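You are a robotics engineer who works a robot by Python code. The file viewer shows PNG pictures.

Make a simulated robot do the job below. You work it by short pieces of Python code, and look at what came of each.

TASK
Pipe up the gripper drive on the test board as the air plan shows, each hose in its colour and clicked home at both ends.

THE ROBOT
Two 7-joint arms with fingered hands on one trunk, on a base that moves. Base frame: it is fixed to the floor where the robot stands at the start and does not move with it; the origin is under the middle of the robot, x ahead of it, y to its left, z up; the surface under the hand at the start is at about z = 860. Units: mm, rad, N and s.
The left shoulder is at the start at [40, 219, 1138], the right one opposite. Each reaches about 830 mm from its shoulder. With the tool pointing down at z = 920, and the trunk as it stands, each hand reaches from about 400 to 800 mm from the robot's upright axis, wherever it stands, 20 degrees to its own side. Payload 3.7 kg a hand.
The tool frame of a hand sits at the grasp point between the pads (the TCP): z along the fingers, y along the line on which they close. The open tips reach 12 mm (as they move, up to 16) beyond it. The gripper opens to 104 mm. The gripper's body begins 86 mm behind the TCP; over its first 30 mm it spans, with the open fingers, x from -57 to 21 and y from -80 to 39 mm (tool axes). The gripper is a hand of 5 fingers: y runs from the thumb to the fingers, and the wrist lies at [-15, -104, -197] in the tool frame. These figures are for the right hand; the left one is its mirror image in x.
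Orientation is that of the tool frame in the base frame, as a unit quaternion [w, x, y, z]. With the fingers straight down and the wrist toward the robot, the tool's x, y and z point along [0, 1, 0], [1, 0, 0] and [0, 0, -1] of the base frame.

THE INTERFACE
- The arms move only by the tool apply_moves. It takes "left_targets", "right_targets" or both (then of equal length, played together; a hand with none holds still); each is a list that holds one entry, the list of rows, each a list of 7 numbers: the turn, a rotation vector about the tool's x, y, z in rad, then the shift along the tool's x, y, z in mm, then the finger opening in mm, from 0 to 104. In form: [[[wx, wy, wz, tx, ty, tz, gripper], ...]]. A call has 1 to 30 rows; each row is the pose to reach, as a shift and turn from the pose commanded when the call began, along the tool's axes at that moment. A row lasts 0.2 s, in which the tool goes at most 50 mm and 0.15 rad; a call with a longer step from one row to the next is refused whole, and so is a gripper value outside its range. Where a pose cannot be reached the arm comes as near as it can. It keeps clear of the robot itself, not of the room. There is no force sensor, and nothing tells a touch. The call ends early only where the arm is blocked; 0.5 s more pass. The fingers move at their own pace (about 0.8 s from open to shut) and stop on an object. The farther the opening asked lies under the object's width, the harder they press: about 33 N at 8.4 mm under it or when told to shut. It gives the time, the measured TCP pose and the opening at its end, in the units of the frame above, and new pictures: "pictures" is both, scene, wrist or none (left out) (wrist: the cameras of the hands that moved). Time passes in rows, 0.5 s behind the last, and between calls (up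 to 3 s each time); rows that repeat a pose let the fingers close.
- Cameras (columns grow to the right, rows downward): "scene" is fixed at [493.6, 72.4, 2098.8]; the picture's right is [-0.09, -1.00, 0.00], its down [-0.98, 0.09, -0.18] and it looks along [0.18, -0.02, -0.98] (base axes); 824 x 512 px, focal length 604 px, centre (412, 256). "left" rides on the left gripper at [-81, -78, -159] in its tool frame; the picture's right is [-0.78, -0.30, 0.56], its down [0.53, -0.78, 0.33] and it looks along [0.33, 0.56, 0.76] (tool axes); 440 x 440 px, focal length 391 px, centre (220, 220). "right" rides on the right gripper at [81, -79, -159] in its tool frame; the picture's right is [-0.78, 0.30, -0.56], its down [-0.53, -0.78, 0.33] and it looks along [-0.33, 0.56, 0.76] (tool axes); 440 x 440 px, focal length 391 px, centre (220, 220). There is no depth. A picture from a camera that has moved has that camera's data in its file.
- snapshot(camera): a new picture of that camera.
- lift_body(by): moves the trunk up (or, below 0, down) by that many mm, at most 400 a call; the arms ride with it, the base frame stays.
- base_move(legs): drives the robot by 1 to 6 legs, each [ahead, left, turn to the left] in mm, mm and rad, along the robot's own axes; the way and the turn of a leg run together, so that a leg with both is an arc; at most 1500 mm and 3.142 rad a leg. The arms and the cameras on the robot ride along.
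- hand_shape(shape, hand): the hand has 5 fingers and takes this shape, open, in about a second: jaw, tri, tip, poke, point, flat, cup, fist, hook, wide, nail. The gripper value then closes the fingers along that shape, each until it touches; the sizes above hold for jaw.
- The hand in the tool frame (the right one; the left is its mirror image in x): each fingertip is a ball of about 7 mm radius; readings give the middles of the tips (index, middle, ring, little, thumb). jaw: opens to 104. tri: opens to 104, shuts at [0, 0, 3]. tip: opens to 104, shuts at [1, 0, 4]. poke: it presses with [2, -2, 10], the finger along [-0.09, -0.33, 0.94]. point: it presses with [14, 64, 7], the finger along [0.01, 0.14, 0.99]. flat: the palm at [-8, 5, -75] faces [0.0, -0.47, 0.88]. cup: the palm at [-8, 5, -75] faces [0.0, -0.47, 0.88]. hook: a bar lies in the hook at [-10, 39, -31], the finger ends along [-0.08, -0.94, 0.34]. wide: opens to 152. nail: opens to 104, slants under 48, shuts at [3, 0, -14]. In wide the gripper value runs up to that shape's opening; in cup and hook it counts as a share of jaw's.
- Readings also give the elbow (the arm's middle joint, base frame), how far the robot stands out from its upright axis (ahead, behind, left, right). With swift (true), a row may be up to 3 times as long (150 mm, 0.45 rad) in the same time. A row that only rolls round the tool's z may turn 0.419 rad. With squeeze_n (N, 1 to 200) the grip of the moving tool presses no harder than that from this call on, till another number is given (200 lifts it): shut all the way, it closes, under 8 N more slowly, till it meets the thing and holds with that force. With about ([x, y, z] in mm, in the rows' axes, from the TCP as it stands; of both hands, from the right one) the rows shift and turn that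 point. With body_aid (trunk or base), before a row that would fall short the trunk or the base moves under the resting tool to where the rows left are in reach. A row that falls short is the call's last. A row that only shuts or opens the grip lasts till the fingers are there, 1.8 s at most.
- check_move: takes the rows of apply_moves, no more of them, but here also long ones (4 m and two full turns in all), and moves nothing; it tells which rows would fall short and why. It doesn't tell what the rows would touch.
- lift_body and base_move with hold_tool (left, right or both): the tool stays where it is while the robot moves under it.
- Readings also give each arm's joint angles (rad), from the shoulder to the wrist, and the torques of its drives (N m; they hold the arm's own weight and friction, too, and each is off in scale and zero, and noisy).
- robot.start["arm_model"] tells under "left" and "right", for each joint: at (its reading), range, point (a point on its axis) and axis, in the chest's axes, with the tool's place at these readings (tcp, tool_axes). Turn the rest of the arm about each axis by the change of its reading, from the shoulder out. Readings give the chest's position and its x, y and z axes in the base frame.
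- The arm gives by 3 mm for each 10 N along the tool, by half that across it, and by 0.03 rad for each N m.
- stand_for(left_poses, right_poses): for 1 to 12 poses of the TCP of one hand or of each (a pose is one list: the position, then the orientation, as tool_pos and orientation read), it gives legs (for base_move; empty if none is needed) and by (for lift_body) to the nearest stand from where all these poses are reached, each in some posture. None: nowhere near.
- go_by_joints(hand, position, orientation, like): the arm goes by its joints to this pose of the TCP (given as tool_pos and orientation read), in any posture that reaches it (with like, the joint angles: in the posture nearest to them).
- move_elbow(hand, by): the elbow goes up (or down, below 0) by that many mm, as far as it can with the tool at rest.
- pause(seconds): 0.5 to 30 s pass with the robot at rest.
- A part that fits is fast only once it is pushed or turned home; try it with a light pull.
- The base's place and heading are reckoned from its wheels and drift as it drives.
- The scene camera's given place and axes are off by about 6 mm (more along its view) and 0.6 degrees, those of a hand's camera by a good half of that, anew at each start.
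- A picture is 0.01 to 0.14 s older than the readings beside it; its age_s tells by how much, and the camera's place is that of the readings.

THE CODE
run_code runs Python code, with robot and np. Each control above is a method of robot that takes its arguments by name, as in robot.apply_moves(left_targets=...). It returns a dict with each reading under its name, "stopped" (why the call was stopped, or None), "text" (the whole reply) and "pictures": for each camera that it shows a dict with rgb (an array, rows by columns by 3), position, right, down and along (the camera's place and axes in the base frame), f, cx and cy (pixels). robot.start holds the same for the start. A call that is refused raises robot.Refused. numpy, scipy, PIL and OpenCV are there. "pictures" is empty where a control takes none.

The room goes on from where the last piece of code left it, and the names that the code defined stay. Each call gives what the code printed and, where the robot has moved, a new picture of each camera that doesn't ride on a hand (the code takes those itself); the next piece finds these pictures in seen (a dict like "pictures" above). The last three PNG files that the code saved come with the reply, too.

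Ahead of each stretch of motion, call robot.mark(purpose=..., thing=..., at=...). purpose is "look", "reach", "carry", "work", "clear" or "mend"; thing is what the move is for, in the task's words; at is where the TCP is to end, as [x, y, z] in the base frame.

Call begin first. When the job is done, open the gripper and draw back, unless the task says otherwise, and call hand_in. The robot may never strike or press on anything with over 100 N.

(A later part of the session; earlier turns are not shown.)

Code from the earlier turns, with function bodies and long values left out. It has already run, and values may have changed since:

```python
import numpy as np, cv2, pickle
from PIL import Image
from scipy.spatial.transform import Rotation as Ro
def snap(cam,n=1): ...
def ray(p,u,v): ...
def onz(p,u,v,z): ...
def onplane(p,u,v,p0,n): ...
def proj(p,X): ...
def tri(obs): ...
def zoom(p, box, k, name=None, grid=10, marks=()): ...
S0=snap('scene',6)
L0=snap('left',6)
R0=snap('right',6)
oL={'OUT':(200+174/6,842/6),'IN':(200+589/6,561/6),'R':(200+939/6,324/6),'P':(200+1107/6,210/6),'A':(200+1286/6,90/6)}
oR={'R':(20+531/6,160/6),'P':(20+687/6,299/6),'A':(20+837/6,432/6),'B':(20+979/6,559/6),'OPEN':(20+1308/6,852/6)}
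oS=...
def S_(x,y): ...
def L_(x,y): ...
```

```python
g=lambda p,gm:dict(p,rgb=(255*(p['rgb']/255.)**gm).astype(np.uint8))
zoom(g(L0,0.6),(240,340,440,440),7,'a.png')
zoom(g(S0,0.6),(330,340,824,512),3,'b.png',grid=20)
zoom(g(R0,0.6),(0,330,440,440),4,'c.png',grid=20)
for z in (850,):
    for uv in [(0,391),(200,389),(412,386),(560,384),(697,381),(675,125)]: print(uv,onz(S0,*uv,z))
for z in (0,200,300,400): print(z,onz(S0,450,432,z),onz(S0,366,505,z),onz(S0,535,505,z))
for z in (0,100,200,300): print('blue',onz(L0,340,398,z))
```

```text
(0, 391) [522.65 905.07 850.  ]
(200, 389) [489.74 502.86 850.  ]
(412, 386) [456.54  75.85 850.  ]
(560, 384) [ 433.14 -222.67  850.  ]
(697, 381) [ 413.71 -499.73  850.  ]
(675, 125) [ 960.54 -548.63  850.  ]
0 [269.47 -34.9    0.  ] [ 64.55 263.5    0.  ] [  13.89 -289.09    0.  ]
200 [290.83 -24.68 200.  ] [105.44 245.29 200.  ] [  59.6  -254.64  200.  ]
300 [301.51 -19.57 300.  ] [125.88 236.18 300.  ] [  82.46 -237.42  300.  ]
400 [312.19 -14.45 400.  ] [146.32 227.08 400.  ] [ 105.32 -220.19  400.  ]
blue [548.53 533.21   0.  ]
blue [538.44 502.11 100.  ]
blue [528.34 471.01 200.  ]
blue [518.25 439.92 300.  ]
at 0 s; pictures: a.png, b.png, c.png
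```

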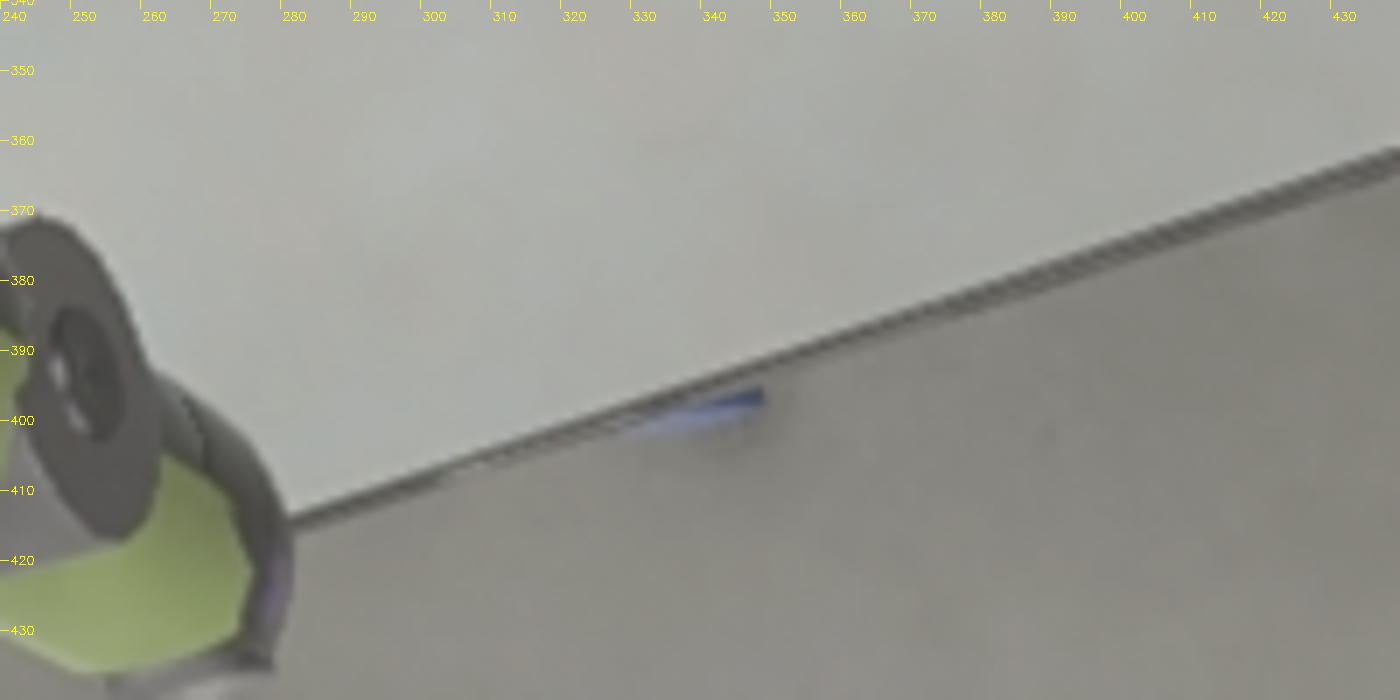

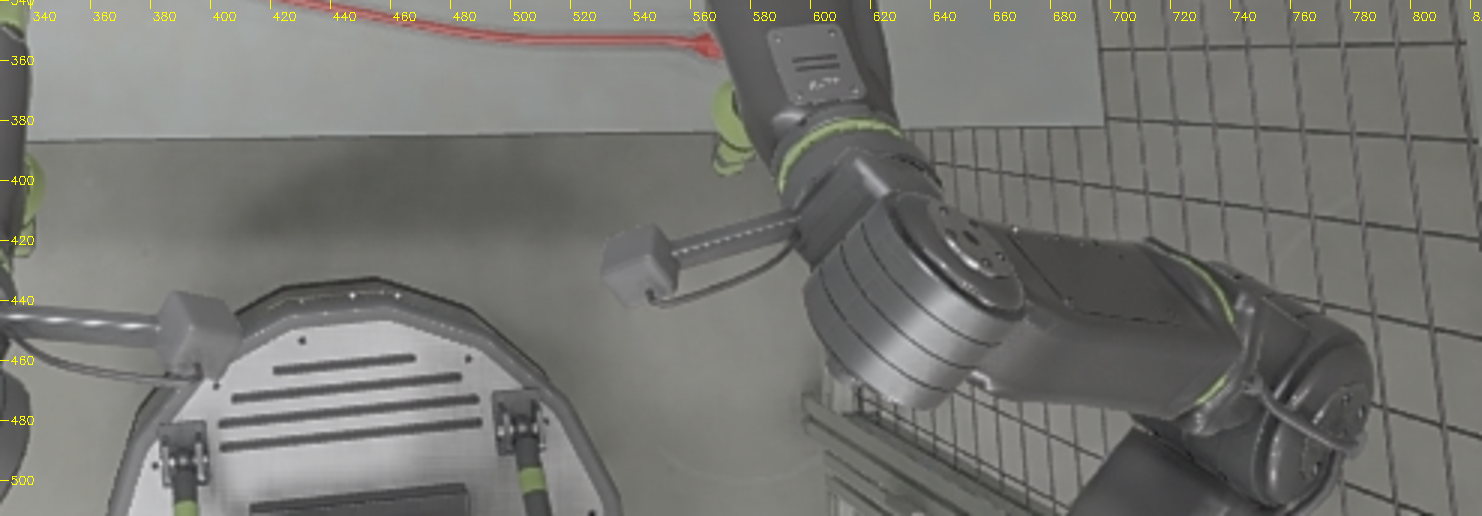

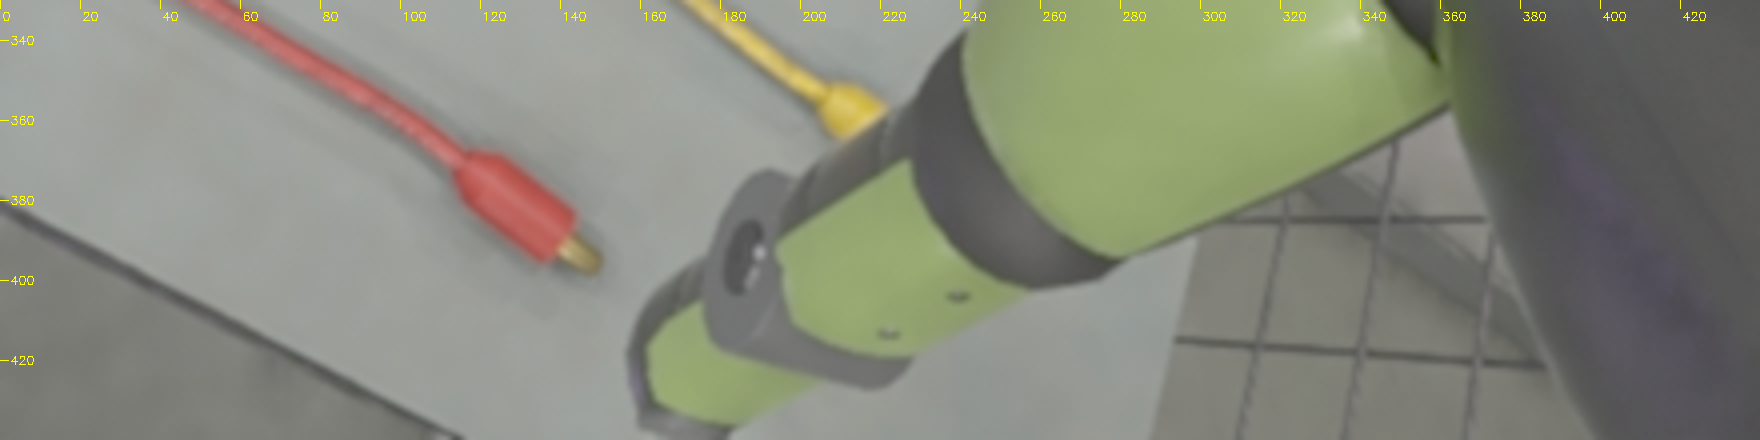

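```python
from scipy.optimize import least_squares
AM=robot.start['arm_model']
def fk(h,q,full=False):
    m=AM[h];R=np.eye(3);t=np.zeros(3);pts=[];axs=[]
    for i in range(7):
        a=np.array(m['axis'][i]);a=a/np.linalg.norm(a);p=np.array(m['point'][i])
        pts.append(R@p+t);axs.append(R@a)
        d=q[i]-m['at'][i];K=np.array([[0,-a[2],a[1]],[a[2],0,-a[0]],[-a[1],a[0],0]])
        Ri=np.eye(3)+np.sin(d)*K+(1-np.cos(d))*K@K
        t=R@(p-Ri@p)+t;R=R@Ri
    P=R@np.array(m['tcp'])+t;Rt=R@np.array(m['tool_axes']).T
    return (P,Rt,np.array(pts),np.array(axs)) if full else (P,Rt)
def Rz(a): return Ro.from_euler('z',a).as_matrix()
def ik(h,P,R,q0,it=150):
    rg=np.array(AM[h]['range']);q=np.array(q0,float);mid=rg.mean(1);half=(rg[:,1]-rg[:,0])/2
    for k in range(it):
        p,r,pts,axs=fk(h,q,True)
        e=np.r_[(P-p)/300,Ro.from_matrix(R@r.T).as_rotvec()]
        J=np.vstack([np.cross(axs,p-pts).T/300,axs.T])
        Ji=J.T@np.linalg.inv(J@J.T+1e-3*np.eye(6))
        gr=-((q-mid)/half)**5*0.15*(k<it-25)
        dq=Ji@e+(np.eye(7)-Ji@J)@gr
        dq*=min(1,0.3/np.abs(dq).max()+1e-9)
        q=np.clip(q+dq,rg[:,0]+.02,rg[:,1]-.02)
        if k>it-20 and np.linalg.norm(e)<1e-3: break
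    return q,np.linalg.norm(e[:3])*300,np.linalg.norm(e[3:])
def toolR(h,psi,th,roll=0):
    # plug heading psi, tilt th (fingers lean toward the nipple), roll>0: wrist goes to the hand's own side
    d=np.array([np.cos(psi),np.sin(psi),0]);up=np.array([0,0,1.])
    z=-np.cos(th)*up+np.sin(th)*d;x=np.cos(th)*d+np.sin(th)*up
    if h=='left':x=-x
    R=np.column_stack([x,np.cross(z,x),z])
    return Ro.from_rotvec(d*(roll if h=='right' else -roll)).as_matrix()@R
def inchest(P,R,base,lift=0):
    B=Rz(base[2]);o=np.array([base[0]+3,base[1],1136.6+lift]);return B.T@(np.array(P)-o),B.T@R,B,o
def path_ik(h,poses,base,lift=0,q0=None,n=6,verbose=True):
    q=np.array(AM[h]['at'] if q0 is None else q0);out=[]
    for P,R in poses:
        Pc,Rc,B,o=inchest(P,R,base,lift);p0,r0=fk(h,q);w=Ro.from_matrix(Rc@r0.T).as_rotvec()
        for s in np.linspace(0,1,n+1)[1:]:
            q,ep,er=ik(h,p0+s*(Pc-p0),Ro.from_rotvec(s*w).as_matrix()@r0,q,it=35 if s<1 else 80)
        pts=fk(h,q,True)[2]
        out.append((q,ep,er))
        if verbose: print(h,np.round(P),'err %.0f %.2f'%(ep,er),'q',q,'elb',(B@pts[3]+o).round(),'wr',(B@pts[5]+o).round())
    return out
D=np.radians;PSI=D(-4.7)
port={'OUT':[905.5,243.4,900],'IN':[893.8,101,900],'R':[885.4,-2.4,900],'P':[881.7,-48,900],'A':[878,-93.7,900],'B':[874.3,-139,900],'OPEN':[865,-253,900],'SHUT':[854,-392,900]}
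print(onz(S0,*oS['SHUT'],898), onz(L0,*oL['IN'],900))
dn=np.array([np.cos(PSI),np.sin(PSI),0]);th=D(18)
def ins(h,k,roll): return (np.array(port[k])-20*dn,toolR(h,PSI,th,D(roll)))
def pk(h,x,y,psi): return (np.array([x,y,862]),toolR(h,D(psi),th))
for base in [(220,0,0),(220,150,0),(220,100,D(25))]:
    print(base)
    path_ik('right',[pk('right',741,90,85),ins('right','OUT',25)],base)
    path_ik('right',[pk('right',593,100,85),ins('right','IN',25)],base)
    path_ik('right',[pk('right',593,300,80),ins('right','A',25)],base)
for base in [(220,0,0),(220,0,D(-25)),(200,0,D(-45))]:
    print(base)
    path_ik('left',[pk('left',710,-260,-95),ins('left','P',25)],base)
    path_ik('left',[pk('left',698,120,-95),ins('left','OPEN',25)],base)
    path_ik('left',[pk('left',475,-240,-100),ins('left','SHUT',25)],base)
```

```text
[ 856.48 -392.36  898.  ] [893.52 101.21 900.  ]
(220, 0, 0)
right [741  90 862] err 0 0.00 q [ 1.54  0.17 -1.84  1.61 -2.34  1.09 -1.22] elb [ 576. -253. 1123.] wr [ 630.   24. 1045.]
right [886. 245. 900.] err 275 0.36 q [ 1.53 -0.28 -1.65  0.35 -1.9   1.56 -0.36] elb [ 560. -114. 1124.] wr [ 808.   43. 1107.]
right [593 100 862] err 0 0.00 q [ 1.66  0.06 -1.97  2.06 -2.4   1.36 -0.72] elb [ 578. -219. 1158.] wr [ 482.   34. 1045.]
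right [874. 103. 900.] err 29 0.03 q [ 1.52 -0.38 -1.7   0.12 -1.81  1.46 -0.67] elb [ 547.  -83. 1121.] wr [ 814.   39. 1107.]
right [593 300 862] err 80 0.12 q [ 1.33 -0.38 -1.7   1.27 -2.48  1.52 -1.02] elb [ 539.  -83. 1066.] wr [ 527.  209. 1033.]
right [858. -92. 900.] err 0 0.00 q [ 1.63  0.22 -1.8   1.06 -1.76  1.45 -0.45] elb [ 574. -269. 1152.] wr [ 785.  -69. 1110.]
(220, 150, 0)
right [741  90 862] err 0 0.00 q [ 1.39  0.65 -1.65  1.88 -2.41  1.07 -1.48] elb [ 521. -245. 1089.] wr [ 630.   24. 1045.]
right [886. 245. 900.] err 81 0.10 q [ 1.52 -0.38 -1.68  0.05 -1.84  1.46 -0.71] elb [ 547.   67. 1121.] wr [ 821.  173. 1108.]
right [593 100 862] err 0 0.00 q [ 1.37  0.69 -1.77  2.39 -2.63  1.4  -1.11] elb [ 512. -255. 1082.] wr [ 482.   34. 1045.]
right [874. 103. 900.] err 0 0.00 q [ 1.6   0.04 -1.77  0.83 -1.76  1.46 -0.51] elb [ 578.  -63. 1143.] wr [ 800.  126. 1110.]
right [593 300 862] err 0 0.00 q [ 1.67 -0.14 -1.96  1.88 -2.29  1.4  -0.65] elb [ 571.   -8. 1162.] wr [ 477.  244. 1045.]
right [858. -92. 900.] err 0 0.00 q [ 1.62  0.57 -1.75  1.21 -1.82  1.41 -0.64] elb [ 538. -224. 1147.] wr [ 785.  -69. 1110.]
(220, 100, np.float64(0.4363323129985824))
right [741  90 862] err 0 0.00 q [ 1.25  1.1  -1.55  2.19 -2.54  1.27 -1.24] elb [ 605. -265. 1087.] wr [ 630.   24. 1045.]
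right [886. 245. 900.] err 0 0.00 q [ 1.6   0.14 -1.79  0.76 -1.72  1.55 -0.26] elb [ 647.   28. 1143.] wr [ 812.  268. 1110.]
right [593 100 862] err 48 0.13 q [ 1.44  0.9  -1.95  2.49 -2.7   1.66 -0.72] elb [ 639. -210. 1103.] wr [ 513.   45. 1031.]
right [874. 103. 900.] err 0 0.00 q [ 1.67  0.64 -1.83  1.37 -1.76  1.53 -0.15] elb [ 663. -129. 1159.] wr [ 800.  126. 1110.]
right [593 300 862] err 0 0.00 q [ 1.76  0.08 -2.06  2.   -2.19  1.49 -0.36] elb [ 637.   43. 1188.] wr [ 477.  244. 1045.]
right [858. -92. 900.] err 0 0.00 q [ 1.57  1.2  -1.66  1.68 -1.91  1.54 -0.39] elb [ 592. -288. 1136.] wr [ 785.  -69. 1110.]
(220, 0, 0)
left [ 710 -260  862] err 0 0.00 q [ 1.25 -0.29 -1.49  1.13  0.63 -1.18  1.53] elb [ 545.  110. 1046.] wr [ 613. -176. 1045.]
left [862. -46. 900.] err 0 0.00 q [ 1.42 -0.21 -1.28  0.61  0.89 -1.59  2.42] elb [ 565.  136. 1098.] wr [ 785.  -57. 1110.]
left [698 120 862] err 0 0.00 q [ 1.11  0.91 -1.33  2.04  0.8  -1.03  1.25] elb [ 451.  457. 1048.] wr [ 601.  204. 1045.]
left [ 845. -251.  900.] err 285 0.39 q [ 1.45 -0.33 -1.31  0.35  0.85 -1.59  2.62] elb [ 553.   99. 1109.] wr [ 795.  -67. 1103.]
left [ 475 -240  862] err 0 0.00 q [ 1.12 -0.3  -1.67  1.85  0.46 -1.69  1.97] elb [ 528.  106. 1008.] wr [ 385. -148. 1045.]
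left [ 834. -390.  900.] err 398 0.54 q [ 1.5  -0.38 -1.42  0.05  0.95 -1.56  2.7 ] elb [ 547.   83. 1121.] wr [ 820.  -23. 1102.]
(220, 0, np.float64(-0.4363323129985824))
left [ 710 -260  862] err 0 0.00 q [ 1.24  0.26 -1.45  1.6   0.58 -1.41  1.81] elb [ 645.  116. 1040.] wr [ 613. -176. 1045.]
left [862. -46. 900.] err 0 0.00 q [ 1.3   0.55 -1.21  1.37  0.96 -1.81  2.77] elb [ 659.  204. 1069.] wr [ 785.  -57. 1110.]
left [698 120 862] err 0 0.00 q [ 0.95  1.59 -1.36  2.37  0.63 -0.86  1.61] elb [ 497.  464. 1132.] wr [ 601.  204. 1045.]
left [ 845. -251.  900.] err 1 0.00 q [ 1.49 -0.32 -1.11  0.13  0.74 -1.54  2.53] elb [ 567.  -48. 1123.] wr [ 768. -262. 1110.]
left [ 475 -240  862] err 0 0.00 q [ 1.29 -0.01 -1.72  2.08  0.59 -1.84  2.37] elb [ 616.   34. 1048.] wr [ 385. -148. 1045.]
left [ 834. -390.  900.] err 140 0.15 q [ 1.5  -0.38 -1.21  0.05  0.75 -1.52  2.67] elb [ 553.  -61. 1124.] wr [ 755. -273. 1103.]
(200, 0, np.float64(-0.7853981633974483))
left [ 710 -260  862] err 0 0.00 q [ 1.19  0.74 -1.39  1.88  0.58 -1.48  1.95] elb [ 689.  107. 1049.] wr [ 613. -176. 1045.]
left [862. -46. 900.] err 0 0.00 q [ 1.17  1.1  -1.13  1.65  1.08 -1.79  2.89] elb [ 685.  217. 1084.] wr [ 785.  -57. 1110.]
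left [698 120 862] err 0 0.00 q [ 1.12  2.13 -1.75  2.44  0.47 -0.6   1.76] elb [ 483.  424. 1200.] wr [ 601.  204. 1045.]
left [ 845. -251.  900.] err 0 0.00 q [ 1.3   0.45 -1.11  1.04  0.86 -1.85  2.87] elb [ 672.   12. 1069.] wr [ 769. -262. 1110.]
left [ 475 -240  862] err 0 0.00 q [ 1.31  0.32 -1.73  2.28  0.63 -1.95  2.59] elb [ 651.  -24. 1057.] wr [ 385. -148. 1045.]
left [ 834. -390.  900.] err 34 0.04 q [ 1.45 -0.02 -1.14  0.35  0.75 -1.65  2.75] elb [ 591. -111. 1108.] wr [ 734. -368. 1110.]
at 0 s; pictures: none, as the robot has not moved
```

```python
for base,lift in [((220,0,0),0),((220,0,0),80),((220,100,D(15)),80),((200,-30,D(-20)),80)]:
    print(base,lift)
    q0=path_ik('right',[pk('right',741,-50,85),ins('right','P',10)],base,lift,verbose=False)[-1][0]
    path_ik('right',[pk('right',710,-260,-95),ins('right','P',15)],base,lift,q0)
    path_ik('right',[pk('right',698,120,-95),ins('right','OPEN',15)],base,lift,q0)
    path_ik('right',[pk('right',475,-240,-100),ins('right','SHUT',0)],base,lift,q0)
    path_ik('right',[pk('right',560,-300,-95),ins('right','R',15)],base,lift,q0)
```

```text
(220, 0, 0) 0
right [ 710 -260  862] err 0 0.00 q [ 1.59  0.34 -2.04  0.89 -1.12  1.93  0.68] elb [ 566. -308. 1136.] wr [ 821. -194. 1045.]
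right [862. -46. 900.] err 0 0.00 q [ 1.61 -0.06 -1.84  0.77 -1.79  1.57 -0.51] elb [ 576. -182. 1146.] wr [ 791.   13. 1104.]
right [698 120 862] err 127 0.30 q [ 1.45 -0.27 -1.58  0.35 -1.28  1.96  1.1 ] elb [ 559. -115. 1100.] wr [ 806.   40. 1069.]
right [ 845. -251.  900.] err 0 0.00 q [ 1.66  0.53 -1.86  1.26 -1.88  1.49 -0.58] elb [ 543. -363. 1159.] wr [ 775. -192. 1104.]
right [ 475 -240  862] err 0 0.00 q [ 1.58  0.84 -1.92  2.08 -1.13  1.66  1.47] elb [ 486. -443. 1134.] wr [ 591. -184. 1045.]
right [ 834. -390.  900.] err 0 0.00 q [ 1.66  0.7  -1.92  1.28 -2.1   1.53 -0.73] elb [ 514. -410. 1154.] wr [ 768. -280. 1083.]
right [ 560 -300  862] err 0 0.00 q [ 1.67  0.82 -2.01  1.76 -1.17  1.79  1.08] elb [ 490. -439. 1152.] wr [ 671. -234. 1045.]
right [865.  -1. 900.] err 0 0.00 q [ 1.56 -0.27 -1.79  0.45 -1.84  1.58 -0.61] elb [ 561. -117. 1130.] wr [ 795.   59. 1104.]
(220, 0, 0) 80
right [ 710 -260  862] err 0 0.00 q [ 1.39  0.27 -1.94  0.7  -1.28  1.88  0.61] elb [ 565. -287. 1155.] wr [ 821. -194. 1045.]
right [862. -46. 900.] err 0 0.00 q [ 1.44 -0.1  -1.82  0.66 -1.91  1.47 -0.51] elb [ 571. -168. 1173.] wr [ 791.   13. 1104.]
right [698 120 862] err 144 0.24 q [ 1.3  -0.26 -1.52  0.35 -1.47  1.93  1.07] elb [ 551. -117. 1137.] wr [ 793.   36. 1074.]
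right [ 845. -251.  900.] err 0 0.00 q [ 1.49  0.5  -1.84  1.19 -1.99  1.39 -0.54] elb [ 547. -355. 1191.] wr [ 775. -192. 1104.]
right [ 475 -240  862] err 0 0.00 q [ 1.34  0.8  -1.88  1.96 -1.33  1.61  1.42] elb [ 487. -434. 1158.] wr [ 591. -184. 1045.]
right [ 834. -390.  900.] err 0 0.00 q [ 1.49  0.66 -1.91  1.19 -2.18  1.42 -0.67] elb [ 521. -398. 1190.] wr [ 768. -280. 1083.]
right [ 560 -300  862] err 0 0.00 q [ 1.43  0.78 -1.95  1.64 -1.33  1.71  1.04] elb [ 496. -429. 1178.] wr [ 671. -234. 1045.]
right [865.  -1. 900.] err 17 0.02 q [ 1.37 -0.38 -1.77  0.14 -1.96  1.43 -0.71] elb [ 541.  -83. 1158.] wr [ 800.   45. 1103.]
(220, 100, np.float64(0.2617993877991494)) 80
right [ 710 -260  862] err 0 0.00 q [ 1.39  0.93 -1.9   1.1  -1.37  1.81  0.61] elb [ 573. -284. 1175.] wr [ 821. -194. 1045.]
right [862. -46. 900.] err 0 0.00 q [ 1.51  0.65 -1.86  1.35 -1.96  1.49 -0.3 ] elb [ 616. -203. 1196.] wr [ 791.   13. 1104.]
right [698 120 862] err 0 0.00 q [ 1.34  0.01 -1.82  0.58 -1.13  1.85  1.03] elb [ 609.   -8. 1139.] wr [ 809.  186. 1045.]
right [ 845. -251.  900.] err 0 0.00 q [ 1.38  1.14 -1.68  1.46 -2.1   1.37 -0.63] elb [ 531. -334. 1187.] wr [ 775. -192. 1104.]
right [ 475 -240  862] err 0 0.00 q [ 0.93  1.46 -1.54  2.12 -1.49  1.63  1.19] elb [ 440. -393. 1185.] wr [ 591. -184. 1045.]
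right [ 834. -390.  900.] err 0 0.00 q [ 1.31  1.25 -1.66  1.34 -2.3   1.33 -0.81] elb [ 503. -357. 1184.] wr [ 768. -280. 1083.]
right [ 560 -300  862] err 0 0.00 q [ 1.12  1.4  -1.64  1.78 -1.51  1.75  0.84] elb [ 460. -383. 1184.] wr [ 671. -234. 1045.]
right [865.  -1. 900.] err 0 0.00 q [ 1.52  0.52 -1.87  1.25 -1.92  1.5  -0.27] elb [ 627. -163. 1197.] wr [ 795.   59. 1104.]
(200, -30, np.float64(-0.3490658503988659)) 80
right [ 710 -260  862] err 62 0.08 q [ 1.33 -0.38 -1.71  0.05 -1.68  1.97  0.29] elb [ 471. -216. 1147.] wr [ 758. -208. 1084.]
right [862. -46. 900.] err 265 0.35 q [ 1.38 -0.32 -1.79  0.35 -2.01  1.46 -0.66] elb [ 475. -236. 1158.] wr [ 752. -160. 1095.]
right [698 120 862] err 329 0.58 q [ 1.28 -0.38 -1.56  0.05 -1.57  1.97  0.97] elb [ 468. -214. 1135.] wr [ 751. -205. 1056.]
right [ 845. -251.  900.] err 18 0.01 q [ 1.37 -0.38 -1.78  0.05 -1.93  1.23 -1.1 ] elb [ 473. -217. 1156.] wr [ 762. -209. 1103.]
right [ 475 -240  862] err 0 0.00 q [ 1.45  0.21 -1.99  1.54 -1.19  1.65  1.22] elb [ 439. -401. 1172.] wr [ 591. -184. 1045.]
right [ 834. -390.  900.] err 12 0.00 q [ 1.35 -0.26 -1.89  0.05 -2.05  1.18 -1.18] elb [ 473. -254. 1145.] wr [ 758. -280. 1083.]
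right [ 560 -300  862] err 0 0.00 q [ 1.46  0.13 -2.02  1.13 -1.24  1.78  0.82] elb [ 450. -379. 1174.] wr [ 671. -234. 1045.]
right [865.  -1. 900.] err 318 0.43 q [ 1.38 -0.33 -1.78  0.35 -2.04  1.5  -0.6 ] elb [ 475. -233. 1157.] wr [ 751. -155. 1094.]
at 0 s; pictures: none, as the robot has not moved
```

```python
def wristpt(h,P,R):
    w=np.array([-15,-104,-197.]) if h=='right' else np.array([15,-104,-197.])
    return np.array(P)+R@w
tasks=[pk('right',741,90,85),ins('right','OUT',20),pk('right',710,-260,-95),ins('right','P',5),pk('right',698,120,-95),ins('right','OPEN',5),pk('right',740,150,75),ins('right','B',5),
 pk('right',593,100,85),ins('right','IN',10),pk('right',560,-300,-95),ins('right','R',5),pk('right',593,300,80),ins('right','A',5),pk('right',480,-240,-100),ins('right','SHUT',0)]
W=np.array([wristpt('right',*t) for t in tasks])
for y in (0,40,80,120,160):
    for a in (10,15,20,25,30):
        sh=np.array([215,y,1137])+Rz(D(a))@np.array([40,-219,0])
        d=np.linalg.norm(W-sh,axis=1);print(y,a,'max %.0f(%d) min %.0f(%d)'%(d.max(),d.argmax(),d.min(),d.argmin()),end=' | ')
    print()
```

```text
0 10 max 719(1) min 318(14) | 0 15 max 701(1) min 300(14) | 0 20 max 683(1) min 284(14) | 0 25 max 664(1) min 268(14) | 0 30 max 644(1) min 254(14) | 
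40 10 max 692(1) min 293(8) | 40 15 max 674(1) min 277(8) | 40 20 max 655(1) min 260(8) | 40 25 max 636(1) min 242(8) | 40 30 max 617(1) min 225(8) | 
80 10 max 667(1) min 267(8) | 80 15 max 648(1) min 250(8) | 80 20 max 629(1) min 233(8) | 80 25 max 610(1) min 215(8) | 80 30 max 591(1) min 198(8) | 
120 10 max 643(1) min 245(8) | 120 15 max 624(1) min 227(8) | 120 20 max 605(1) min 210(8) | 120 25 max 585(1) min 192(8) | 120 30 max 566(1) min 176(8) | 
160 10 max 620(1) min 227(8) | 160 15 max 601(1) min 210(8) | 160 20 max 582(1) min 192(8) | 160 25 max 562(1) min 176(8) | 160 30 max 543(1) min 160(8) |
at 0 s; pictures: none, as the robot has not moved
```

```python
robot.mark(purpose="reach",thing="blue hose",at=[727,174,1164])
st=robot.base_move(legs=[[236,96,0.40]])
print(st['text'])
S1=snap('scene',6);L1=snap('left',6);R1=snap('right',6)
Image.fromarray(np.hstack([L1['rgb'],R1['rgb']])).resize((1760,880),Image.LANCZOS).save('b.png')
```

```text
clock: 2.6
left_tool_pos: [578.7, 496.4, 1240.5]
left_orientation: [0.0, 0.551, 0.835, -0.002]
left_width: 103.6
left_shape: jaw
left_fingertips: [[-6.5, 58.4, 3.2], [10.7, 59.3, 3.9], [28.2, 60.3, 0.3], [43.5, 57.2, -19.1], [0.5, -58.4, 2.2]]
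left_joint angles: [1.922, 0.625, -1.009, 1.602, 1.328, -1.953, 0.864]
left_joint torques: [15.39, -1.56, 5.61, -0.28, -0.6, 0.42, -0.05]
left_elbow: [312.9, 610.3, 1240.9]
right_tool_pos: [716.9, 175.4, 1163.4]
right_orientation: [-0.001, 0.551, 0.834, -0.001]
right_width: 103.6
right_shape: jaw
right_fingertips: [[6.7, 58.6, 2.9], [-10.7, 59.6, 4.2], [-28.2, 58.7, -0.1], [-43.4, 56.8, -18.4], [0.3, -59.5, 2.7]]
right_joint angles: [1.691, 0.656, -0.941, 1.817, -1.922, 1.93, -2.178]
right_joint torques: [15.4, -1.61, 7.29, -0.79, -0.52, -0.39, 0.09]
right_elbow: [637.8, -109.3, 1180.8]
trunk travel left (down, up): [-375.0, 96.0]
robot x, y, heading: [205.2, 140.9, 0.407]
stands out: [562.0, 359.0, 470.0, 477.0]
chest position: [207.9, 140.0, 1136.9]
chest axes: [[0.919, 0.3943, -0.0026], [-0.3943, 0.919, -0.0001], [0.0024, 0.0011, 1.0]]
at 3 s; pictures: scene, b.png
```

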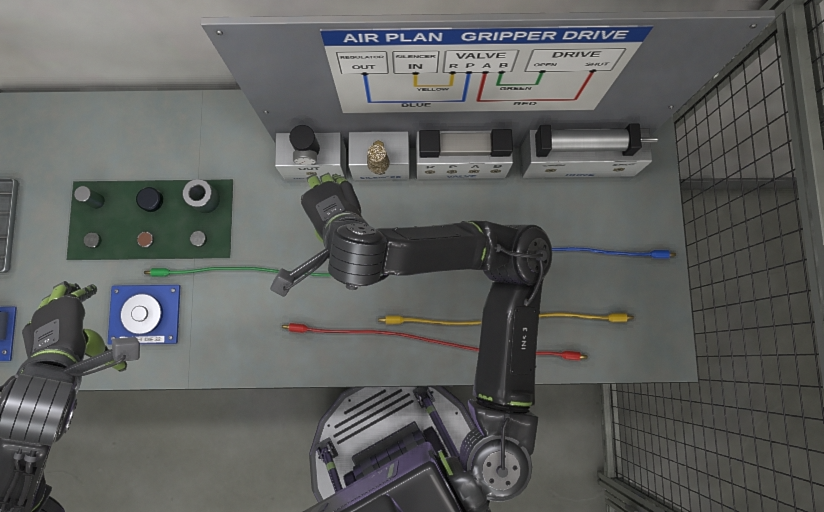

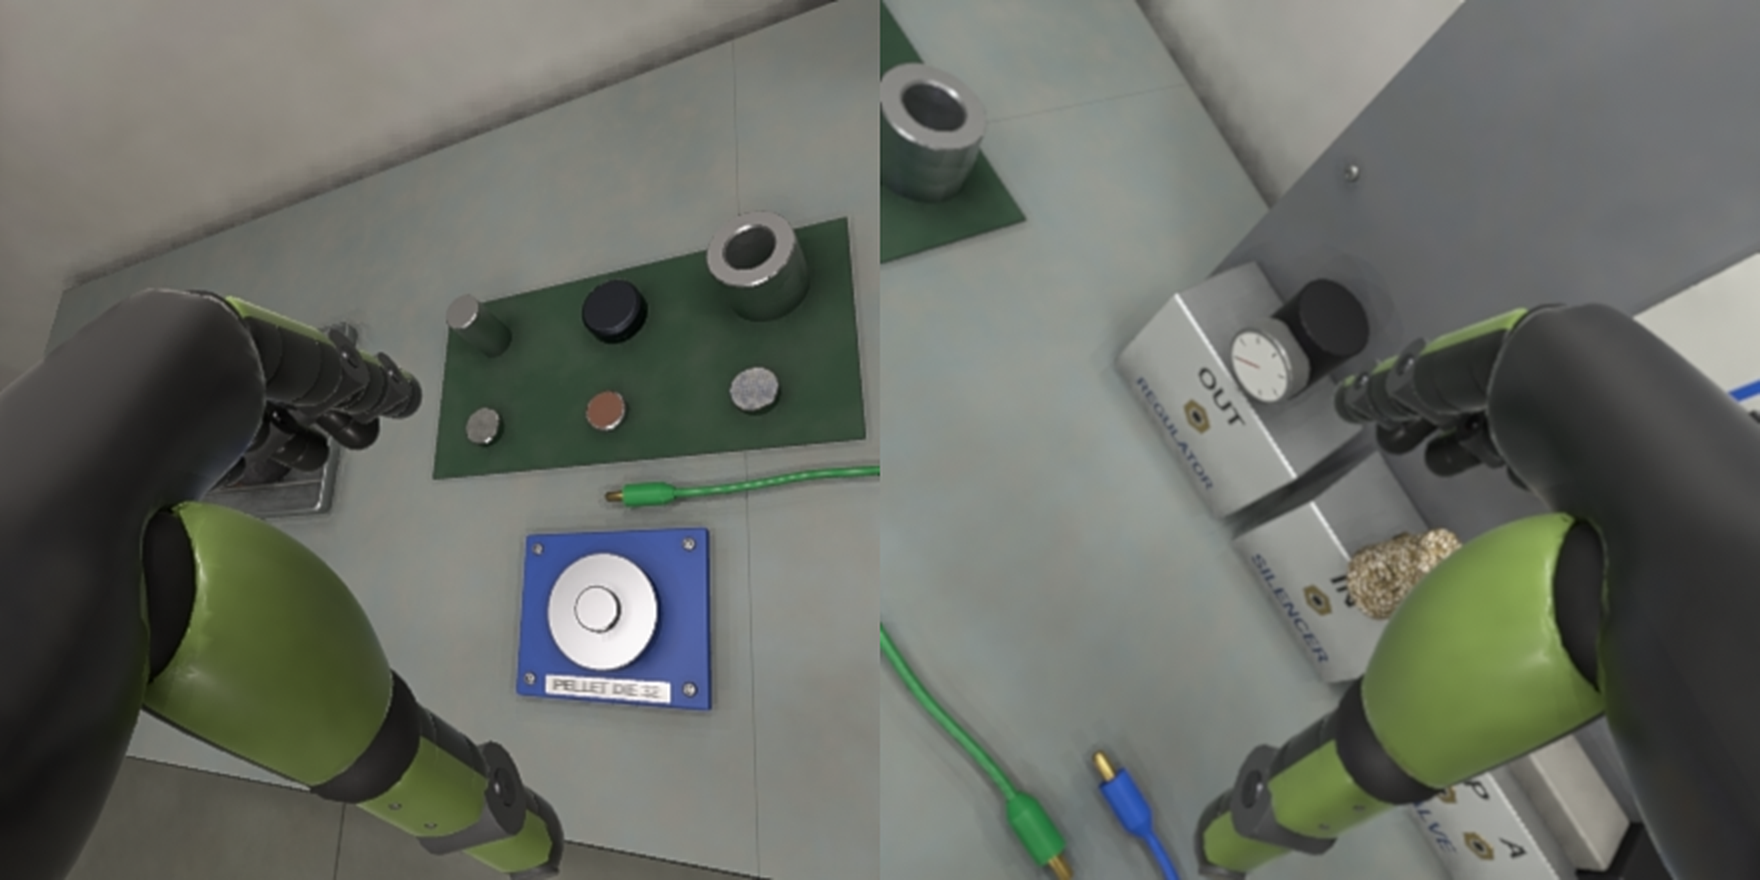

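```python
def q2R(q): return Ro.from_quat([q[1],q[2],q[3],q[0]]).as_matrix()
def R2q(R):
    q=Ro.from_matrix(R).as_quat();return [q[3],q[0],q[1],q[2]]
def pose(h,s=None):
    s=s or st;return np.array(s[h+'_tool_pos'],float),q2R(s[h+'_orientation'])
CAM={}
for h,p in (('left',L0),('right',R0)):
    P,R=pose(h,robot.start);CAM[h]=(R.T@(p['position']-P),R.T@np.column_stack([p['right'],p['down'],p['along']]))
print(CAM)
def camat(h,P,R):
    c,Rc=CAM[h];M=R@Rc;return dict(position=P+R@c,right=M[:,0],down=M[:,1],along=M[:,2],f=390.6,cx=220,cy=220)
def obs_pose(C,T,uv,roll):
    c,Rc=CAM['left'];a=Rc@np.array([(uv[0]-220)/390.6,(uv[1]-220)/390.6,1]);a/=np.linalg.norm(a)
    v=np.array(T,float)-C;v/=np.linalg.norm(v)
    xt=np.array([1.,0,0]);xt-=a*(xt@a);xt/=np.linalg.norm(xt)
    xw=np.cross([0,0,1.],v);xw/=np.linalg.norm(xw);xw=Ro.from_rotvec(v*roll).apply(xw)
    R=np.column_stack([xw,np.cross(v,xw),v])@np.column_stack([xt,np.cross(a,xt),a]).T
    return np.array(C,float)-R@c,R
from scipy.interpolate import CubicSpline
from scipy.spatial.transform import RotationSpline,Slerp
def plan(P0,R0,g0,wps,vmax=40,wmax=0.13,n=None,rounds=25):
    # wps: list of (P,R,grip); corners rounded, eased in and out
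    Ps=[np.array(P0,float)]+[np.array(w[0],float) for w in wps];Rs=[R0]+[w[1] for w in wps];gs=[g0]+[w[2] for w in wps]
    t=[0]
    for i in range(len(wps)):
        v=wps[i][3] if len(wps[i])>3 else vmax
        t.append(t[-1]+max(np.linalg.norm(Ps[i+1]-Ps[i])/v,Ro.from_matrix(Rs[i].T@Rs[i+1]).magnitude()/wmax,1e-3))
    T=t[-1];N=n or max(2,int(np.ceil(T+1.5)))
    sp=np.ones(N)
    if N>=4: sp[0]=0.5;sp[-1]=0.35;sp[-2]=0.75
    s=np.cumsum(sp)/sp.sum()*T;sl=Slerp(t,Ro.from_matrix(Rs));out=[]
    for k,u in enumerate(s):
        w=min(0.6,u,T-u) ;us=np.clip(u+np.linspace(-w,w,7),0,T)
        P=np.array([np.interp(us,t,[p[j] for p in Ps]).mean() for j in range(3)])
        out.append((P,sl(us).mean().as_matrix(),float(np.interp(u,t,gs))))
    return out
def rows(P0,R0,path):
    return [[*Ro.from_matrix(R0.T@R).as_rotvec(),*(R0.T@(P-P0)),g] for P,R,g in path]
def tolist(r): return [[[float(x) for x in a] for a in r]]
base1=(205,140,0.407)
for roll in (45,70,90):
    P,R=obs_pose(np.array([670,540,1000.]),port['OUT'],(330,200),D(roll))
    print(roll,P,R.round(2).tolist(),[proj(camat('left',P,R),port[k]).round() for k in ('OUT','IN','P','OPEN','SHUT')])
    path_ik('left',[(P,R)],base1,n=12)
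    P0,R0_=pose('left');pa=plan(P0,R0_,104,[(P,R,104)])
    print(len(pa),robot.check_move(left_targets=tolist(rows(P0,R0_,pa)))['text'])
```

```text
{'left': (array([ -83.84,  -78.94, -156.84]), array([[-0.78,  0.53,  0.33],
       [-0.29, -0.78,  0.56],
       [ 0.56,  0.33,  0.76]])), 'right': (array([  82.02,  -77.32, -158.27]), array([[-0.78, -0.53, -0.34],
       [ 0.29, -0.78,  0.56],
       [-0.56,  0.33,  0.76]]))}
45 [829.04 428.05 994.13] [[0.72, -0.11, 0.69], [0.23, -0.89, -0.39], [0.66, 0.44, -0.61]] [array([330., 200.]), array([325., 116.]), array([322.,  58.]), array([319.,   4.]), array([318., -22.])]
left [829. 428. 994.] err 2 0.00 q [ 1.4   0.03 -0.33  0.17  1.67 -1.43 -2.3 ] elb [ 444.  484. 1102.] wr [ 713.  600. 1079.]
18 every row is in reach
left fingertips at the last pose, as now bent (base frame): [[820.0, 374.0, 1015.0], [833.0, 377.0, 1026.0], [842.0, 382.0, 1040.0], [840.0, 395.0, 1060.0], [837.0, 480.0, 968.0]]
70 [ 814.18  409.97 1012.78] [[0.47, -0.31, 0.83], [-0.04, -0.94, -0.33], [0.88, 0.12, -0.45]] [array([330., 200.]), array([290., 128.]), array([263.,  80.]), array([240.,  38.]), array([228.,  18.])]
left [ 814.  410. 1013.] err 0 0.00 q [ 1.18  0.17 -0.51  0.79  1.74 -1.34 -2.36] elb [ 411.  514. 1035.] wr [ 691.  574. 1102.]
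20 every row is in reach
left fingertips at the last pose, as now bent (base frame): [[796.0, 355.0, 1014.0], [804.0, 353.0, 1029.0], [809.0, 353.0, 1046.0], [801.0, 361.0, 1067.0], [834.0, 465.0, 1006.0]]
90 [ 797.42  394.28 1019.81] [[0.21, -0.39, 0.9], [-0.26, -0.91, -0.33], [0.94, -0.17, -0.29]] [array([330., 200.]), array([268., 147.]), array([228., 113.]), array([193.,  83.]), array([176.,  69.])]
left [ 797.  394. 1020.] err 0 0.00 q [ 1.09  0.25 -0.57  1.07  1.71 -1.28 -2.53] elb [ 389.  530. 1010.] wr [ 664.  550. 1109.]
22 every row is in reach
left fingertips at the last pose, as now bent (base frame): [[776.0, 343.0, 1004.0], [780.0, 337.0, 1020.0], [780.0, 333.0, 1037.0], [767.0, 338.0, 1057.0], [822.0, 448.0, 1030.0]]
at 3 s; pictures: scene
```

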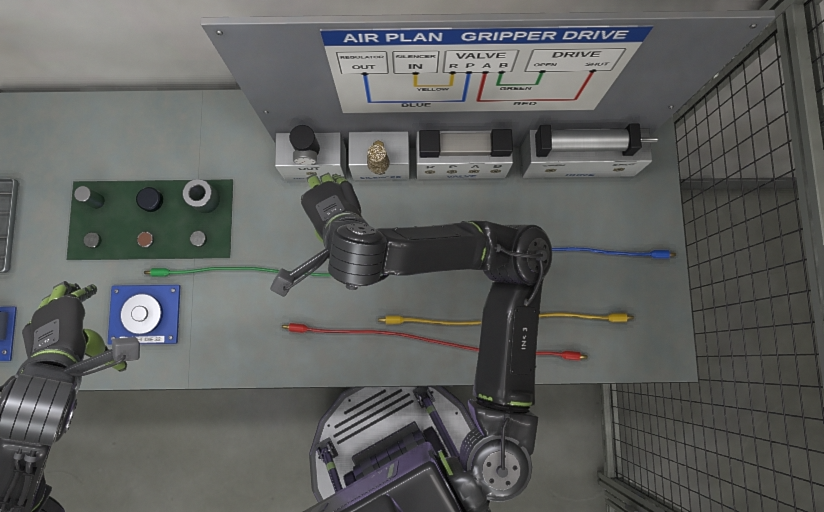

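```python
np.set_printoptions(precision=3,suppress=True)
def fkbase(h,s):
    p,r=fk(h,s[h+'_joint angles']);B=np.array(s['chest axes']).T;return np.array(s['chest position'])+B@p,B@r
for h,pp in (('left',(L0,L1)),('right',(R0,R1))):
    for p,s in zip(pp,(robot.start,st)):
        P,R=pose(h,s);print(h,R.T@(p['position']-P),Ro.from_matrix(CAM[h][1].T@R.T@np.column_stack([p['right'],p['down'],p['along']])).as_rotvec(), 'fk-read',fkbase(h,s)[0]-P)
for i in range(3):
    x=robot.snapshot(camera='right');print(x['pictures']['right']['position'],x['pictures']['right']['along'],x['taken'])
print(x['text'])
zoom(R1,(60,120,260,340),6,'a.png');zoom(R1,(40,340,340,440),6,'b.png')
```

```text
left [ -83.844  -78.944 -156.841] [0. 0. 0.] fk-read [-3.348 -2.184  0.714]
left [ -81.394  -78.815 -159.159] [-0.002  0.001  0.001] fk-read [-1.13  -1.019  1.174]
right [  82.024  -77.324 -158.275] [ 0. -0. -0.] fk-read [-2.1   -0.41   0.247]
right [  79.918  -78.265 -159.338] [ 0.    -0.002 -0.001] fk-read [-1.636 -0.907  0.7  ]
[ 614.   218.3 1323. ] [ 0.64  -0.091 -0.763] 
[ 614.   218.3 1323. ] [ 0.64  -0.091 -0.763] 
[ 614.   218.3 1323. ] [ 0.64  -0.091 -0.763] 
taken
at 3 s; pictures: a.png, b.png
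```

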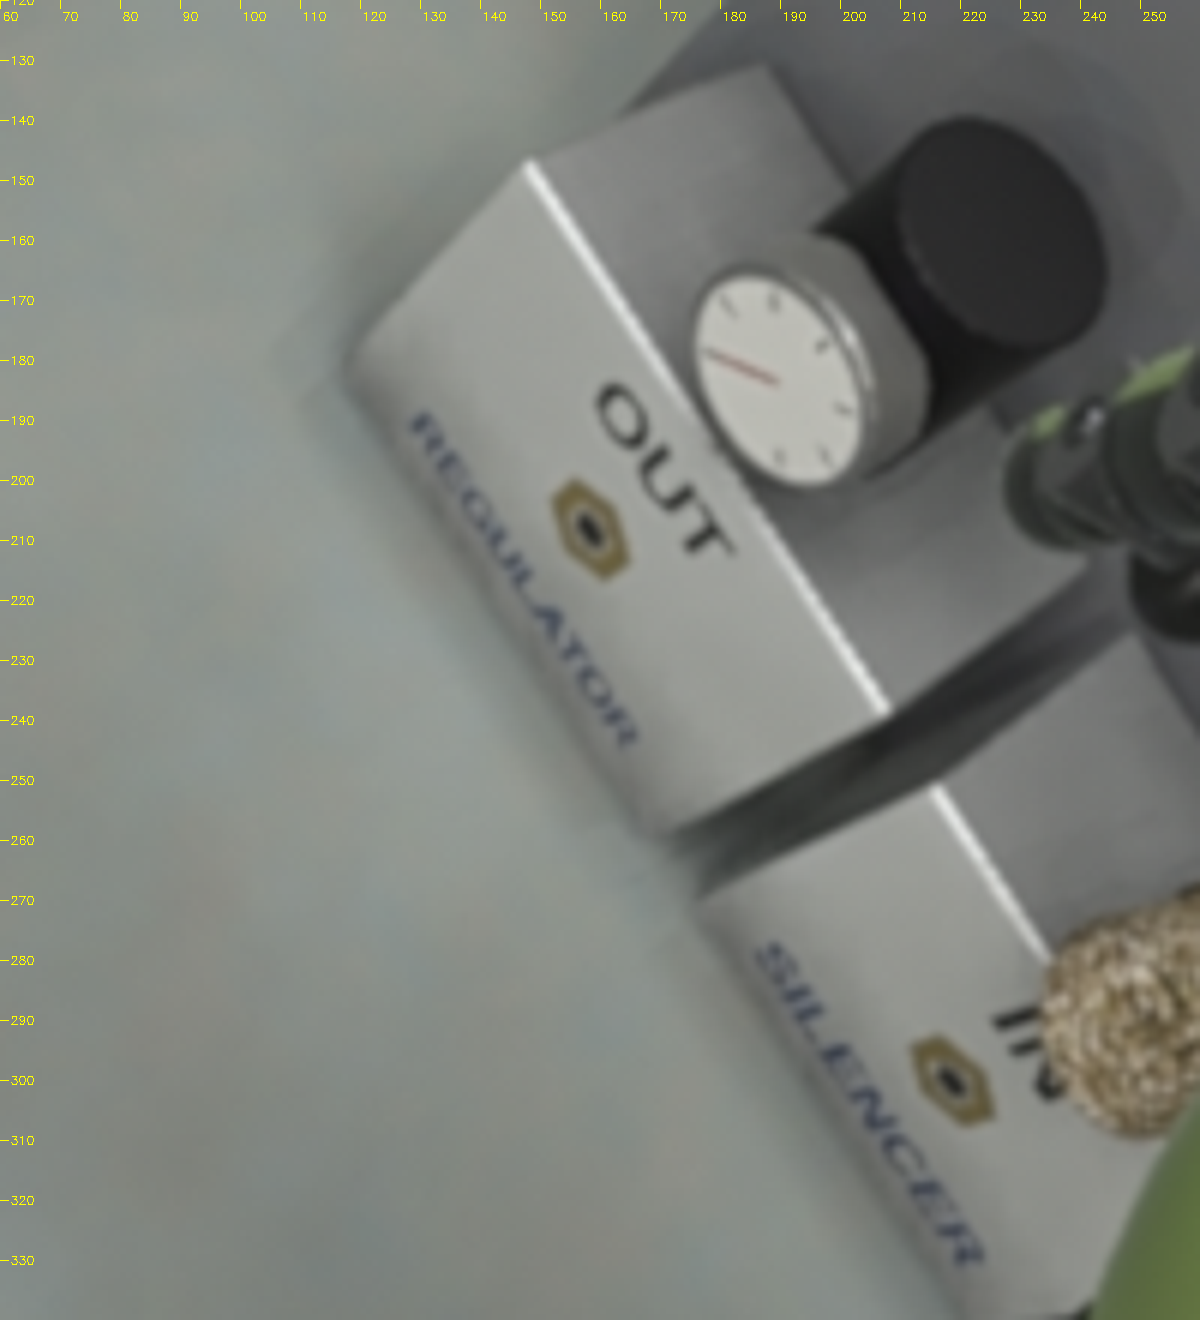

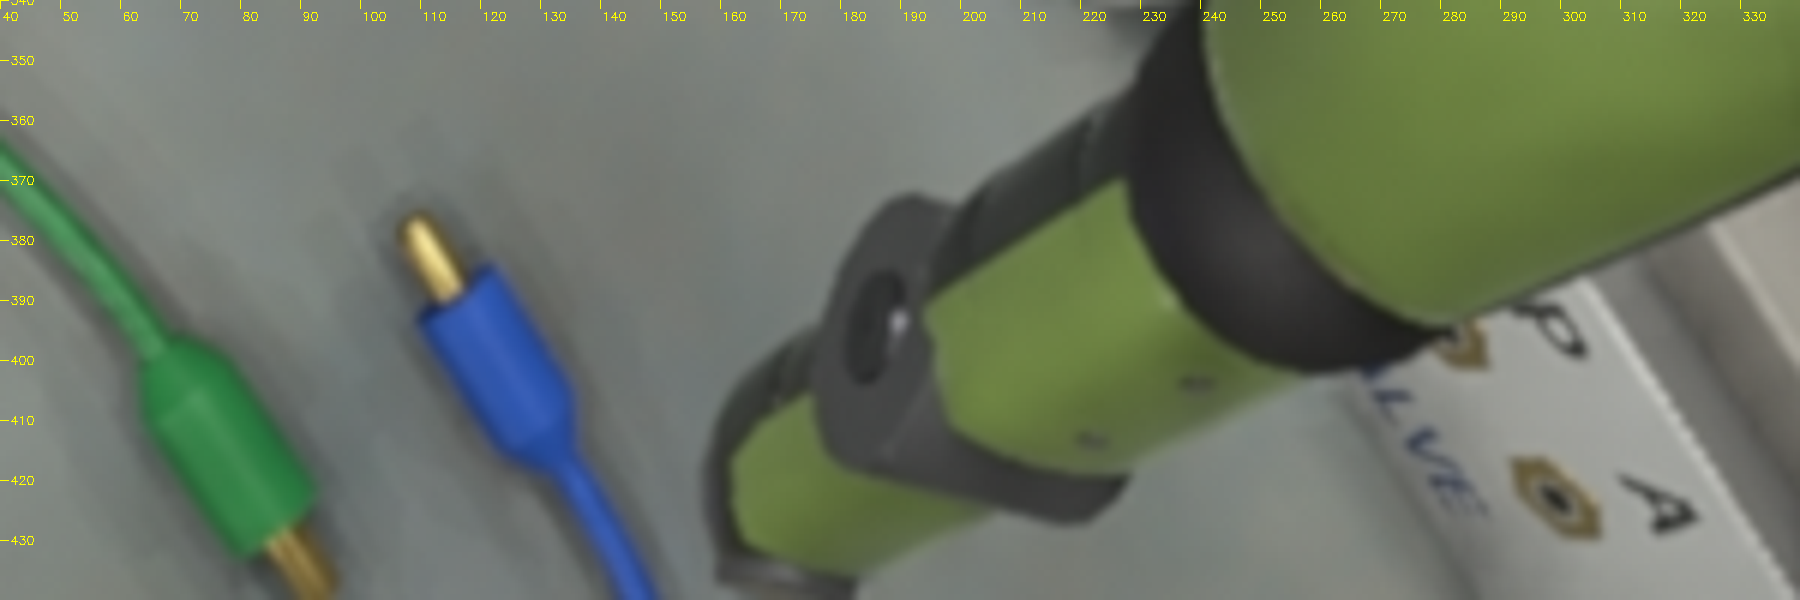

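```python
np.set_printoptions(precision=2,suppress=True)
NOM={'left':np.array([-81,-78,-159.]),'right':np.array([81,-79,-159.])}
for h in CAM: CAM[h]=(NOM[h],CAM[h][1])
def tcp_from_cam(h,p):
    R=Ro.from_matrix(np.column_stack([p['right'],p['down'],p['along']])@CAM[h][1].T).as_matrix();return p['position']-R@NOM[h],R
TH=D(17)
robot.mark(purpose="reach",thing="blue hose, left plug",at=[741,88,920])
st=robot.hand_shape(shape='tri',hand='right');print(st['right_fingertips'],st['right_width'])
cmd={'right':tcp_from_cam('right',R1),'left':tcp_from_cam('left',L1)};grip={'right':104,'left':104}
LOG=[]
def go(right=None,left=None,check=False,vmax=40,wmax=0.13,n=None,**kw):
    global st
    W={h:w for h,w in (('right',right),('left',left)) if w is not None}
    pa={h:plan(*cmd[h],grip[h],w,vmax,wmax,n) for h,w in W.items()}
    N=max(len(p) for p in pa.values())
    pa={h:plan(*cmd[h],grip[h],w,vmax,wmax,N) for h,w in W.items()}
    a={h+'_targets':tolist(rows(*cmd[h],p)) for h,p in pa.items()}
    if check: print(N,robot.check_move(**a)['text']);return
    st=robot.apply_moves(**a,**kw)
    for h,p in pa.items():
        cmd[h]=(p[-1][0],p[-1][1]);grip[h]=p[-1][2];P,R=pose(h)
        print(h,'N',N,'at',P,'off',P-cmd[h][0],'rot',(Ro.from_matrix(R@cmd[h][1].T).as_rotvec()*1000).round(),'w',st[h+'_width'],'q',st[h+'_joint angles'],'elb',st[h+'_elbow'])
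    print('stopped:',st['stopped'],'t',st['clock'],'chest',st['chest position']);LOG.append((dict(cmd),{k:v for k,v in st.items() if k!='pictures'}))
    if st['stopped']: print(st['text'])
Pl,Rl=obs_pose(np.array([665,548,1000.]),port['OUT'],(330,215),D(75))
wr=[(np.array([741,88,920.]),toolR('right',D(84.6),TH),32)]
go(right=wr,left=[(Pl,Rl,104)],check=True)
```

```text
[[8.2, 58.6, 3.4], [-9.1, 58.5, 4.2], [-25.0, -6.9, -50.5], [-38.0, -9.0, -55.5], [0.3, -59.5, 2.7]] 101.9
21 every row is in reach
left fingertips at the last pose, as now bent (base frame): [[781.0, 357.0, 1008.0], [789.0, 354.0, 1023.0], [792.0, 352.0, 1040.0], [784.0, 360.0, 1062.0], [826.0, 465.0, 1007.0]]
right fingertips at the last pose, as now bent (base frame): [[798.0, 91.0, 920.0], [798.0, 75.0, 915.0], [729.0, 51.0, 961.0], [726.0, 38.0, 964.0], [681.0, 94.0, 919.0]]
at 3 s; pictures: scene
```

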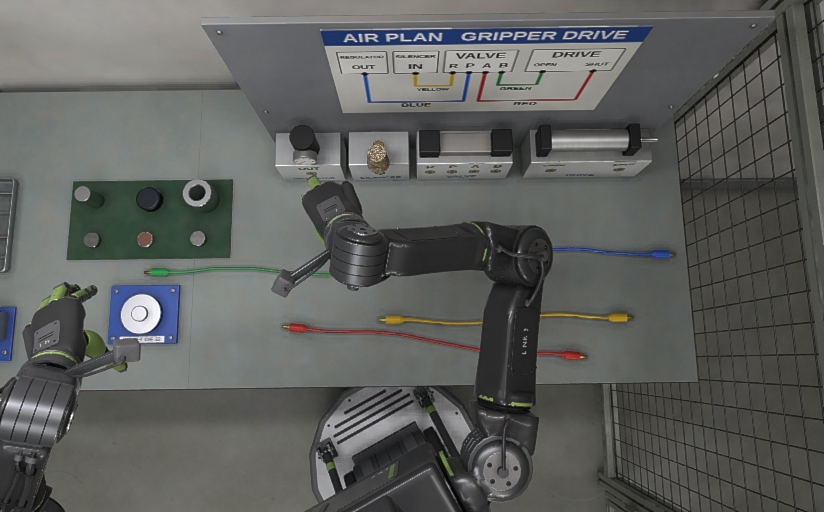

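```python
go(right=wr,left=[(Pl,Rl,104)])
print(st['right_fingertips'])
def both(n=4,name='b.png'):
    L=snap('left',n);R=snap('right',n)
    Image.fromarray(np.hstack([L['rgb'],R['rgb']])).resize((1760,880),Image.LANCZOS).save(name)
    for h,p in (('left',L),('right',R)):
        P,Rr=tcp_from_cam(h,p);print(h,'camTCP',P,'-cmd',P-cmd[h][0],(Ro.from_matrix(Rr@cmd[h][1].T).as_rotvec()*1000).round(1))
    return L,R
L2,R2=both(6)
```

```text
right N 21 at [739.4  88.4 920.8] off [-1.6  0.4  0.8] rot [ 3. -2. -0.] w 31.4 q [1.162, 1.183, -1.229, 2.218, -2.361, 1.339, -1.478] elb [559.3, -259.0, 1090.5]
left N 21 at [ 802.7  412.6 1010.7] off [1.15 3.06 0.27] rot [ 0. -4. -0.] w 103.8 q [1.241, 0.305, -0.846, 0.85, 2.073, -1.241, -2.475] elb [394.0, 547.3, 1055.1]
stopped: None t 8.9 chest [207.3, 139.0, 1139.1]
[[6.8, 22.5, 4.1], [-8.0, 23.5, 4.0], [-24.4, -6.5, -54.5], [-36.6, -8.3, -61.5], [0.2, -24.0, 3.5]]
left camTCP [ 803.13  411.55 1011.  ] -cmd [1.58 2.01 0.57] [ 0.6 -3.3  1.5]
right camTCP [739.88  89.99 920.9 ] -cmd [-1.12  1.99  0.9 ] [ 7.1 -3.9  1.5]
at 9 s; pictures: scene, b.png
```

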